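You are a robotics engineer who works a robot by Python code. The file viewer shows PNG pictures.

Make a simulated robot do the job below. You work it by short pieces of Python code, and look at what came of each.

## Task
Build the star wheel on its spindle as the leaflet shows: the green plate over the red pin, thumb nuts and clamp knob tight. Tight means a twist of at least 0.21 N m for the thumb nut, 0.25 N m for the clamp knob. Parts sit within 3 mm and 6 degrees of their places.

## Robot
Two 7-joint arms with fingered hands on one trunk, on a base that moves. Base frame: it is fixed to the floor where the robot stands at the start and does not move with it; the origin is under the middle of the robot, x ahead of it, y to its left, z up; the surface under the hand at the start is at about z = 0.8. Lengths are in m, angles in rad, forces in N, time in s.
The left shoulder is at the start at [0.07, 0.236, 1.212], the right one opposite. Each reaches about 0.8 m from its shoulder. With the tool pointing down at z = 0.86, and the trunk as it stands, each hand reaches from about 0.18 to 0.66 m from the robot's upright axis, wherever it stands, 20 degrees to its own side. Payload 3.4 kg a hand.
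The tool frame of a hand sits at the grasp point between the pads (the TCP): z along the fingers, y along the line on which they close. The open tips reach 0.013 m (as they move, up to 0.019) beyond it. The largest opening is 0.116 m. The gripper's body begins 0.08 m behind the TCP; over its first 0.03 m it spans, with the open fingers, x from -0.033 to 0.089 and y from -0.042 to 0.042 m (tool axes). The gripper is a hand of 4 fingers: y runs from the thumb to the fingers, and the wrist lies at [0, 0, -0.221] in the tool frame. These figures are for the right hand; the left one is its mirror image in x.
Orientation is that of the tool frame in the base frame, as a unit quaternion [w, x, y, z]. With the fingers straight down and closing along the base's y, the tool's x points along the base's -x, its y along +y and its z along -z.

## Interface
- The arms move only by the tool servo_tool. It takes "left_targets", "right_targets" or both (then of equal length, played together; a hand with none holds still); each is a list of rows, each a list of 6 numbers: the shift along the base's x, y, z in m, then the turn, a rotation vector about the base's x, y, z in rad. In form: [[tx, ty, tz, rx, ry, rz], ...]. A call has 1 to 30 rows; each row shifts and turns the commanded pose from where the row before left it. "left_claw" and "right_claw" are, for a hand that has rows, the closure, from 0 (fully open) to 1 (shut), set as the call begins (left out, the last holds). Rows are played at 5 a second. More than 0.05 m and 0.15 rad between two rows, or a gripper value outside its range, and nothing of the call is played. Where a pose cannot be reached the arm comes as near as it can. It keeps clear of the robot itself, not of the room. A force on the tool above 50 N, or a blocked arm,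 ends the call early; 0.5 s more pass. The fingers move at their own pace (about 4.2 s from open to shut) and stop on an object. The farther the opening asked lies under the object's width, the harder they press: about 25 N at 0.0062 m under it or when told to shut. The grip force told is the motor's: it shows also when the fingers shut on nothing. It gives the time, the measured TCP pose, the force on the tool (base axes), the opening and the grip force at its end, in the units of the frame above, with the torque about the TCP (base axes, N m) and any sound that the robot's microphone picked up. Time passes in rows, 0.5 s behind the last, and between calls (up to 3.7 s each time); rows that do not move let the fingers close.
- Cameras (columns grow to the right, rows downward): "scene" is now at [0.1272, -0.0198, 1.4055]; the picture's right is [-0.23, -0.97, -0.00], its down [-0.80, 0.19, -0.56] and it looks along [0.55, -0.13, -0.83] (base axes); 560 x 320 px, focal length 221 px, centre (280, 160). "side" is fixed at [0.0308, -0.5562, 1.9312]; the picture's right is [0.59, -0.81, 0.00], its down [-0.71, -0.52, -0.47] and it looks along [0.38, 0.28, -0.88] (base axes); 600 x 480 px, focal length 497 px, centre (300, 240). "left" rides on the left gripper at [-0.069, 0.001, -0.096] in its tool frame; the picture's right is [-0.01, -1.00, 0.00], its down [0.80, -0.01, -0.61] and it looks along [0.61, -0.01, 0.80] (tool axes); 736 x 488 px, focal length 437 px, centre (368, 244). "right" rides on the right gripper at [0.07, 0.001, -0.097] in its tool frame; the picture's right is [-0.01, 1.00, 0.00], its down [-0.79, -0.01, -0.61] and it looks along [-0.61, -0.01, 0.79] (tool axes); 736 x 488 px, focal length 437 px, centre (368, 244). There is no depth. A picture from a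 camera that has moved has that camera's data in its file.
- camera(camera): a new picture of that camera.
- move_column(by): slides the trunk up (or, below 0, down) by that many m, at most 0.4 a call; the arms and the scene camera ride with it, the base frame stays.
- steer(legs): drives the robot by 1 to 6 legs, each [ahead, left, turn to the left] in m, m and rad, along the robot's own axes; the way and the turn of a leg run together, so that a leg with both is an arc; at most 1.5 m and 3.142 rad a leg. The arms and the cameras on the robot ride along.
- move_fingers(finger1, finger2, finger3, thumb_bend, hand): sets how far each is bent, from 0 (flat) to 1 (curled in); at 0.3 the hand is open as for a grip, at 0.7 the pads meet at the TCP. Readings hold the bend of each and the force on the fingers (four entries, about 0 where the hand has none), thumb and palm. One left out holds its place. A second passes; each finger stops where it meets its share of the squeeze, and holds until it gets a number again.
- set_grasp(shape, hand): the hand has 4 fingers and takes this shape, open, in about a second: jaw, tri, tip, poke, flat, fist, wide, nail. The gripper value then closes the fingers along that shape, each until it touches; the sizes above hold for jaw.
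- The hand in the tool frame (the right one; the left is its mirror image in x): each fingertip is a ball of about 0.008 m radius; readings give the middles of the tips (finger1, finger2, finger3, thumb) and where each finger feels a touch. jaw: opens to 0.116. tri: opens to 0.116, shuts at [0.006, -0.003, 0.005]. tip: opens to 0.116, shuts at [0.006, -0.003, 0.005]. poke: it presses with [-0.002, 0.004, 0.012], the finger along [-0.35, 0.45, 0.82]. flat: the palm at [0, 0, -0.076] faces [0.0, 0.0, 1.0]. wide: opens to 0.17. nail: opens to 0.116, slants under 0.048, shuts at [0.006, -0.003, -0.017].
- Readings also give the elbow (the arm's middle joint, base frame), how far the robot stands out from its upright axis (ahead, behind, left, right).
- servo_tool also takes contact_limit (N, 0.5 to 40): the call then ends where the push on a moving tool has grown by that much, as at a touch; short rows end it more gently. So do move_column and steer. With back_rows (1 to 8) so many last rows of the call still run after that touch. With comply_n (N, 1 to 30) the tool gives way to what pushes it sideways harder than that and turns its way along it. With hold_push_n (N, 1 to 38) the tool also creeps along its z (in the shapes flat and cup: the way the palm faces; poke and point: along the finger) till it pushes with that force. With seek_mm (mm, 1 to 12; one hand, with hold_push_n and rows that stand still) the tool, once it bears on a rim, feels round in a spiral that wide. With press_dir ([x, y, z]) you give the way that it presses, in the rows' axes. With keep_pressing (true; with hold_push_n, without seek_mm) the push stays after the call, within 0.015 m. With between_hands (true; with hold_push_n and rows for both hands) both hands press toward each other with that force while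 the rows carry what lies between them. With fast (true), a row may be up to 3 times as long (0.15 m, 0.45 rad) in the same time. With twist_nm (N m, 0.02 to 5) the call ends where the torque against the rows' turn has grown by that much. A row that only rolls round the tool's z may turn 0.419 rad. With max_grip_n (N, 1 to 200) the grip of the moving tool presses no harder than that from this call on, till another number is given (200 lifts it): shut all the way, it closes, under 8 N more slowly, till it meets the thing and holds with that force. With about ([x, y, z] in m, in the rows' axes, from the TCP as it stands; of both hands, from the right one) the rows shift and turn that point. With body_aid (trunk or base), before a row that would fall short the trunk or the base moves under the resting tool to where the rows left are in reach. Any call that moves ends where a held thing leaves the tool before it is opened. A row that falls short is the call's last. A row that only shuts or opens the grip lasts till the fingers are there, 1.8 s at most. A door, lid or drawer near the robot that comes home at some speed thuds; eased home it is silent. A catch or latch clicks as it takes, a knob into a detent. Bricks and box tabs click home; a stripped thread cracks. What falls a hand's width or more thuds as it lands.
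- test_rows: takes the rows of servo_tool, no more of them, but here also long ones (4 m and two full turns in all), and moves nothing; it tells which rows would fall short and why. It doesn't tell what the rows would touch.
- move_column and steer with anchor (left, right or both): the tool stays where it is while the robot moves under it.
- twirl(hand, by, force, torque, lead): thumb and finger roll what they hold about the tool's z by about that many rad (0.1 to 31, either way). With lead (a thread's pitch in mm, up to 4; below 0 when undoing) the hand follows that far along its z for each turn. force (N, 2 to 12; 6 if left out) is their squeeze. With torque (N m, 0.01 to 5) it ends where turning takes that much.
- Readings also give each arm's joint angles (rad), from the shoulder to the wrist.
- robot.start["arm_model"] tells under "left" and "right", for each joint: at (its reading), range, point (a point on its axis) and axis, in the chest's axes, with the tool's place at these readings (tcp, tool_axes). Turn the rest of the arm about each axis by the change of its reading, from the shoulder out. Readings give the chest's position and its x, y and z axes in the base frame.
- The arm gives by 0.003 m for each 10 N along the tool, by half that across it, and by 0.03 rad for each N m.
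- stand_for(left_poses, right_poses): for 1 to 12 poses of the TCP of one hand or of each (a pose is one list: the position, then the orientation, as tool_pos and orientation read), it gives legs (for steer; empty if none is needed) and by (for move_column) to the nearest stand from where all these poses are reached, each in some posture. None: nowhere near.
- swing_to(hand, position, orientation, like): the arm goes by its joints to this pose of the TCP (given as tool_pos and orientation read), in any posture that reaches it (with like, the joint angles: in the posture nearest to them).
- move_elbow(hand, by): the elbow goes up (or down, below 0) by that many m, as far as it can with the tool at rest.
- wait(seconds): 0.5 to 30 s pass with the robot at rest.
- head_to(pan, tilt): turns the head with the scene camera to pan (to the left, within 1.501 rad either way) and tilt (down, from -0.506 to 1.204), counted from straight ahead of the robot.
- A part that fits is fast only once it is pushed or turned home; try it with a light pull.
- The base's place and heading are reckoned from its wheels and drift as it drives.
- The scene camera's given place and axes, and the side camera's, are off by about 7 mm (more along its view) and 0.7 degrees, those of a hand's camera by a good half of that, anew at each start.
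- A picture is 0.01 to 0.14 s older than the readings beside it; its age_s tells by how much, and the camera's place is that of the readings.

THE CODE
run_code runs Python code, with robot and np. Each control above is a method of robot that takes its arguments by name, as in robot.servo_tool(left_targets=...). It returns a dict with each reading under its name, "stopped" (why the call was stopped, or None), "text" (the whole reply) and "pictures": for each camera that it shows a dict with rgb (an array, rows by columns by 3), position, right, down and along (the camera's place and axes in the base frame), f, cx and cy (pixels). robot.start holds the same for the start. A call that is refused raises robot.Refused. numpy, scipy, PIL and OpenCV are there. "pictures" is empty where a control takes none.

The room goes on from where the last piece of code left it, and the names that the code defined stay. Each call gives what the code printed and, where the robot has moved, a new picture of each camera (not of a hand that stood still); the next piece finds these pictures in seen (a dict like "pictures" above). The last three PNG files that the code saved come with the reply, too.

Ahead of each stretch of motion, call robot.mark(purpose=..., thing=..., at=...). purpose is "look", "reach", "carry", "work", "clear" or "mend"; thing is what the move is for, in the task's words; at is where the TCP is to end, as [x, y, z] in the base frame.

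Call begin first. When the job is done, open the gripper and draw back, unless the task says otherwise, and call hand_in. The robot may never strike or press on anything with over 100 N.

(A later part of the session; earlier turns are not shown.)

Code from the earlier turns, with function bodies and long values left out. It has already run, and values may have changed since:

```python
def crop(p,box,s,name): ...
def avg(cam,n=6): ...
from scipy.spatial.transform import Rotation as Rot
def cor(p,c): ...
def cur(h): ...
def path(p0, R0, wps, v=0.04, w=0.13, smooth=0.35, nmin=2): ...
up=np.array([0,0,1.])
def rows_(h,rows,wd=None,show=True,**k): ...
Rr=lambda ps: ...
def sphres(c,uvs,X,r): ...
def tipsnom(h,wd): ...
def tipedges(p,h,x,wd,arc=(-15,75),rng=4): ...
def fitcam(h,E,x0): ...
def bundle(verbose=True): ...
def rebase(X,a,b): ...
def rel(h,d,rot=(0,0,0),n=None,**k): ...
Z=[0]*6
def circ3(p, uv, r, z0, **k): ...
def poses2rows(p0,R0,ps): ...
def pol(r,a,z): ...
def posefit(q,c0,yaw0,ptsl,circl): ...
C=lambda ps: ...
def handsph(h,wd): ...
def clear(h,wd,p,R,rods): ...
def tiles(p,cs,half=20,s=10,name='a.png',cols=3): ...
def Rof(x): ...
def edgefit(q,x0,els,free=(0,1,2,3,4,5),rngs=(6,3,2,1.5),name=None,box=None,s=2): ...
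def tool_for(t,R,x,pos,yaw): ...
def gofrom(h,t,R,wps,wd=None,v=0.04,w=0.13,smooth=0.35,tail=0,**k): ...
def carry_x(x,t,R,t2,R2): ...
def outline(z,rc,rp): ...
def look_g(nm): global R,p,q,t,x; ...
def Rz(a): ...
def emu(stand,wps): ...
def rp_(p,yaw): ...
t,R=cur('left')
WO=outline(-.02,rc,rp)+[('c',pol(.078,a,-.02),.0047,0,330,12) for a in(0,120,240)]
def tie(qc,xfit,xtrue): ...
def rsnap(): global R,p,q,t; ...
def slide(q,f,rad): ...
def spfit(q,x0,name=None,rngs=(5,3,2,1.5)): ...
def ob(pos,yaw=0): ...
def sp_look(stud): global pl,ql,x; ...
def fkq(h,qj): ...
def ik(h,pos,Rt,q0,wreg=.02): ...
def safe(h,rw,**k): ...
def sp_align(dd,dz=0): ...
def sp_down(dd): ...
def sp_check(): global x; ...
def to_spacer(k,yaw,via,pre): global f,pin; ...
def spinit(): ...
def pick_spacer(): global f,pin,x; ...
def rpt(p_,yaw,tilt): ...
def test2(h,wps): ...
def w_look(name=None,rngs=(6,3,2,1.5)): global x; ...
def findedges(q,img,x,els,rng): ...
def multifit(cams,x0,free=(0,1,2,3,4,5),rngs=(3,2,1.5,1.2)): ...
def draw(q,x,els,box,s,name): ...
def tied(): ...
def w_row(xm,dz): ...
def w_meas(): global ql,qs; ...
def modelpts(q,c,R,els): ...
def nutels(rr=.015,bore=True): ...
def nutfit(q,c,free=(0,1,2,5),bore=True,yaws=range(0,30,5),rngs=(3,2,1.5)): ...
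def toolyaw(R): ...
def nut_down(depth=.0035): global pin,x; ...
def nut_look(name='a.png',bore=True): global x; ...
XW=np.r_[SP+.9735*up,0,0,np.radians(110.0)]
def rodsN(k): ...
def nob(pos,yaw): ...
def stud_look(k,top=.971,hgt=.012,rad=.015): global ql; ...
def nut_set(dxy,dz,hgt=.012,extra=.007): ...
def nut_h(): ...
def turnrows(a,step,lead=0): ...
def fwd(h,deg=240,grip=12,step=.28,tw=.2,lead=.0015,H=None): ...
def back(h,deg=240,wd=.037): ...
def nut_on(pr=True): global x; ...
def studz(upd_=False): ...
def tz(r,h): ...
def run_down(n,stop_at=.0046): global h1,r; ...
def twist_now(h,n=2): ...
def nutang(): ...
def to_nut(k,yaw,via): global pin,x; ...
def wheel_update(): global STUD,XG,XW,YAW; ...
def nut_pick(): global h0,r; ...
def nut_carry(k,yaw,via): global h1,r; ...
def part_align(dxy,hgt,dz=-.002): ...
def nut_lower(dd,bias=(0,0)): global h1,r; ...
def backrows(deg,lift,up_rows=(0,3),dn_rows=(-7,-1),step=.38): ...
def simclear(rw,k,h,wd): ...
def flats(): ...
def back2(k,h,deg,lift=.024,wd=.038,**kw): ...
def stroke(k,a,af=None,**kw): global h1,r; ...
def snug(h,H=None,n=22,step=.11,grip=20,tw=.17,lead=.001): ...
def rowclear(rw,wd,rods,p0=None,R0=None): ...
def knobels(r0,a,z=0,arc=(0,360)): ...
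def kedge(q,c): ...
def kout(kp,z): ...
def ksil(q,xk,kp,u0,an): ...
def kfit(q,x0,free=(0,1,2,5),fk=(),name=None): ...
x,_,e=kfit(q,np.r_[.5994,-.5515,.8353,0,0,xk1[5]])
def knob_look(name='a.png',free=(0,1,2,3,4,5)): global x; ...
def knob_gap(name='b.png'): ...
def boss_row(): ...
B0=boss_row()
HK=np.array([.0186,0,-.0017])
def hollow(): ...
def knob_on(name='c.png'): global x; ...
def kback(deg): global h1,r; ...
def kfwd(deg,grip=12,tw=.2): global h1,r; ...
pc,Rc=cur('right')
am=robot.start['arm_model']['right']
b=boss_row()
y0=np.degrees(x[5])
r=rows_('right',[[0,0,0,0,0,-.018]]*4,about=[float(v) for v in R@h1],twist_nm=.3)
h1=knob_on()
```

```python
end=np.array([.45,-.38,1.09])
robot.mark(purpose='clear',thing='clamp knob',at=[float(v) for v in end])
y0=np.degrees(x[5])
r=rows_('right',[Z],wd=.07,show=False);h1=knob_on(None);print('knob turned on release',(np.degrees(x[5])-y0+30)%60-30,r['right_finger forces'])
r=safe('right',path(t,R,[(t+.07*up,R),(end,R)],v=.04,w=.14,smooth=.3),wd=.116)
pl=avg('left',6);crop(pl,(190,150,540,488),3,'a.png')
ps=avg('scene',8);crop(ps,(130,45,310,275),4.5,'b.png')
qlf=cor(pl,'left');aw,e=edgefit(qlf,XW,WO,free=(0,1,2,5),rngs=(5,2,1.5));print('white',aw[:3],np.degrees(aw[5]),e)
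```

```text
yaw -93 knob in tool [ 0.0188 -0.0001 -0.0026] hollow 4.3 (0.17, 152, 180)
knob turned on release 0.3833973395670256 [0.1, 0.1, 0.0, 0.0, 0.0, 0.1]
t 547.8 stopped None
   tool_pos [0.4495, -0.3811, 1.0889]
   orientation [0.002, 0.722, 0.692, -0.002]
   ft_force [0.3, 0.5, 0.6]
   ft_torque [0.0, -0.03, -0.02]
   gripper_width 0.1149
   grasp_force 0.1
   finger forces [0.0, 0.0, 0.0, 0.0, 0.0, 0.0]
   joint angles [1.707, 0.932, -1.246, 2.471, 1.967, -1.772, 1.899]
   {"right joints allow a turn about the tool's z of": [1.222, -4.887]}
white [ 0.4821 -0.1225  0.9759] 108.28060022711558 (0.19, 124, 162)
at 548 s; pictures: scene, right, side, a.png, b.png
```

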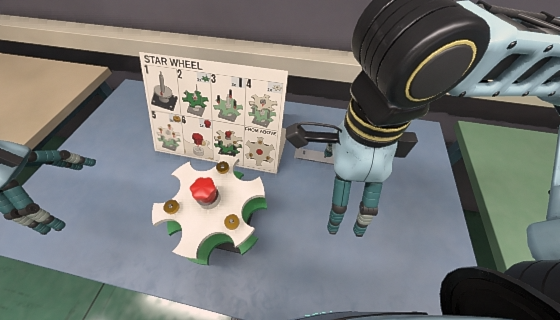

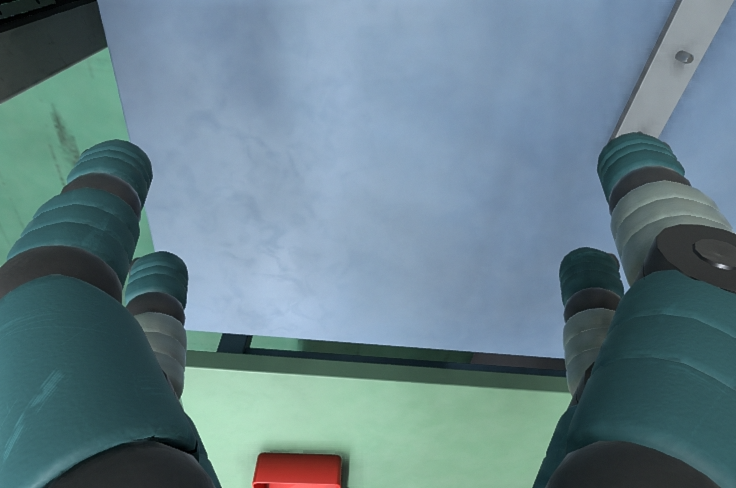

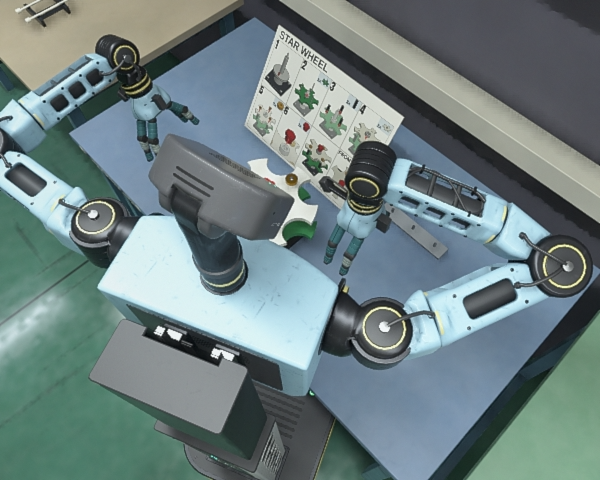

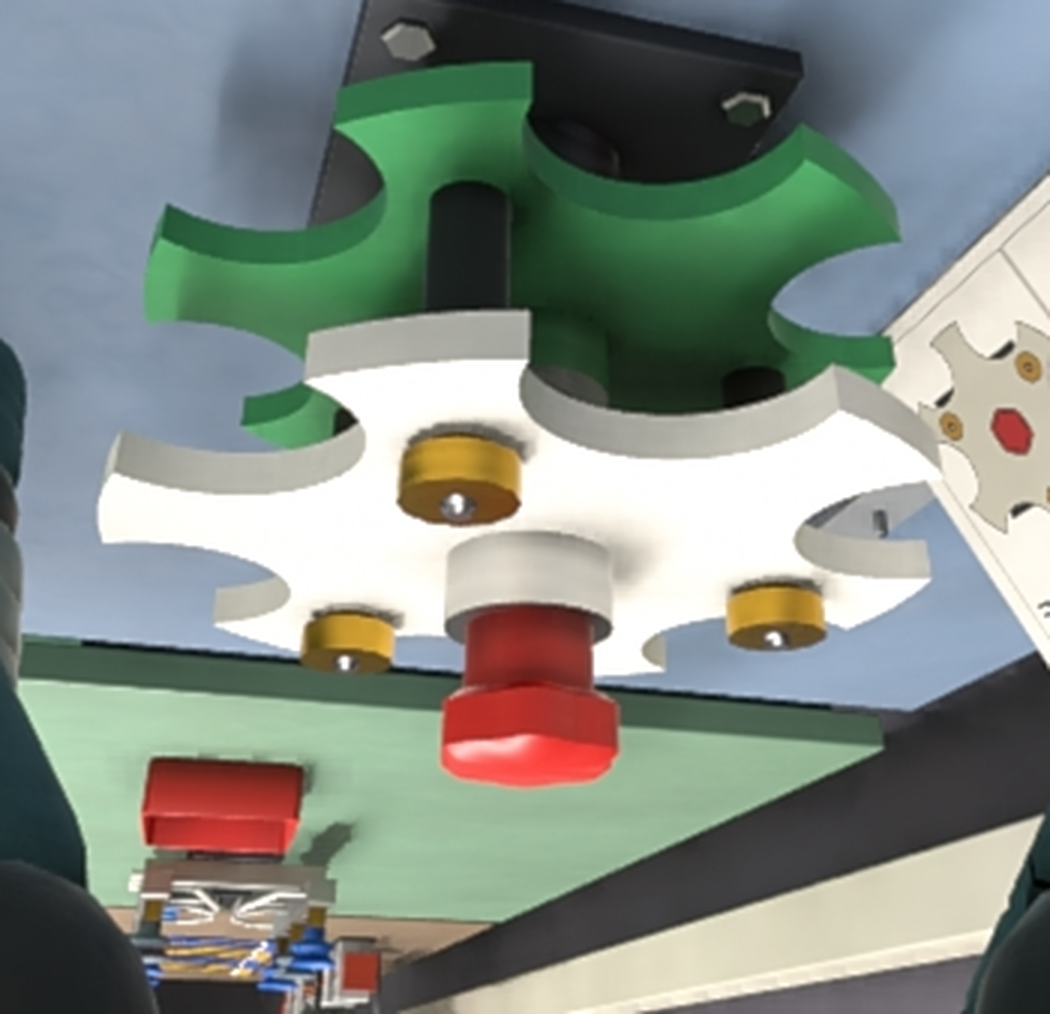

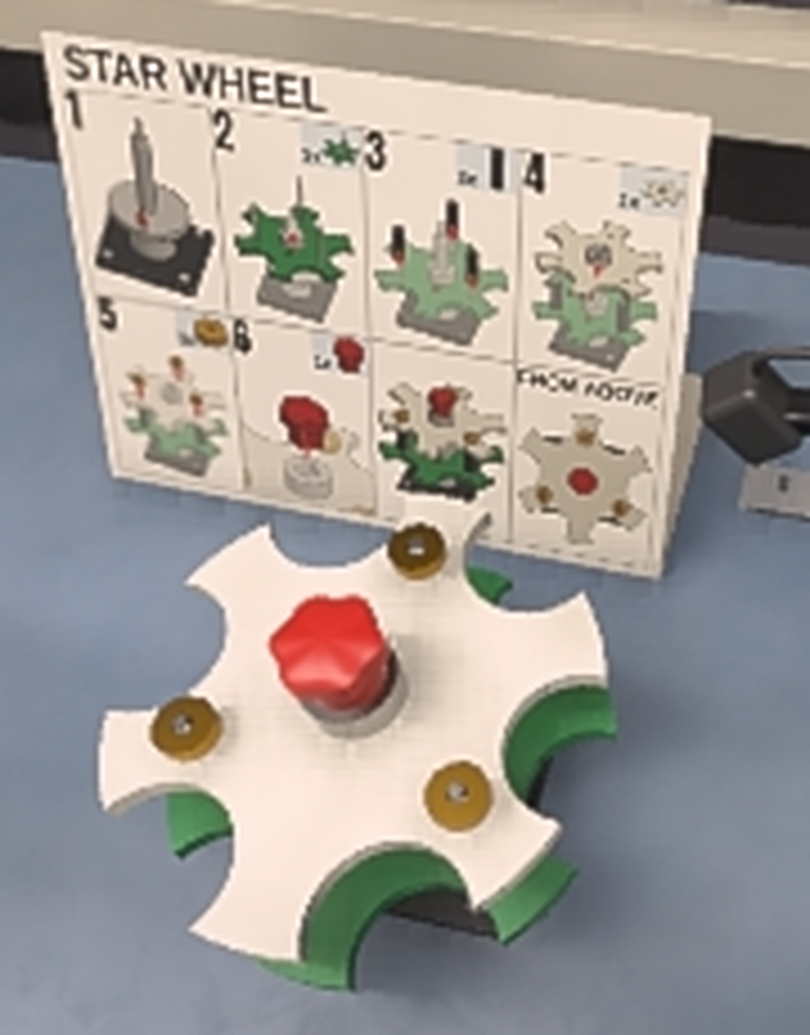

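Request:
hand_in()

```text
Handed in.
```

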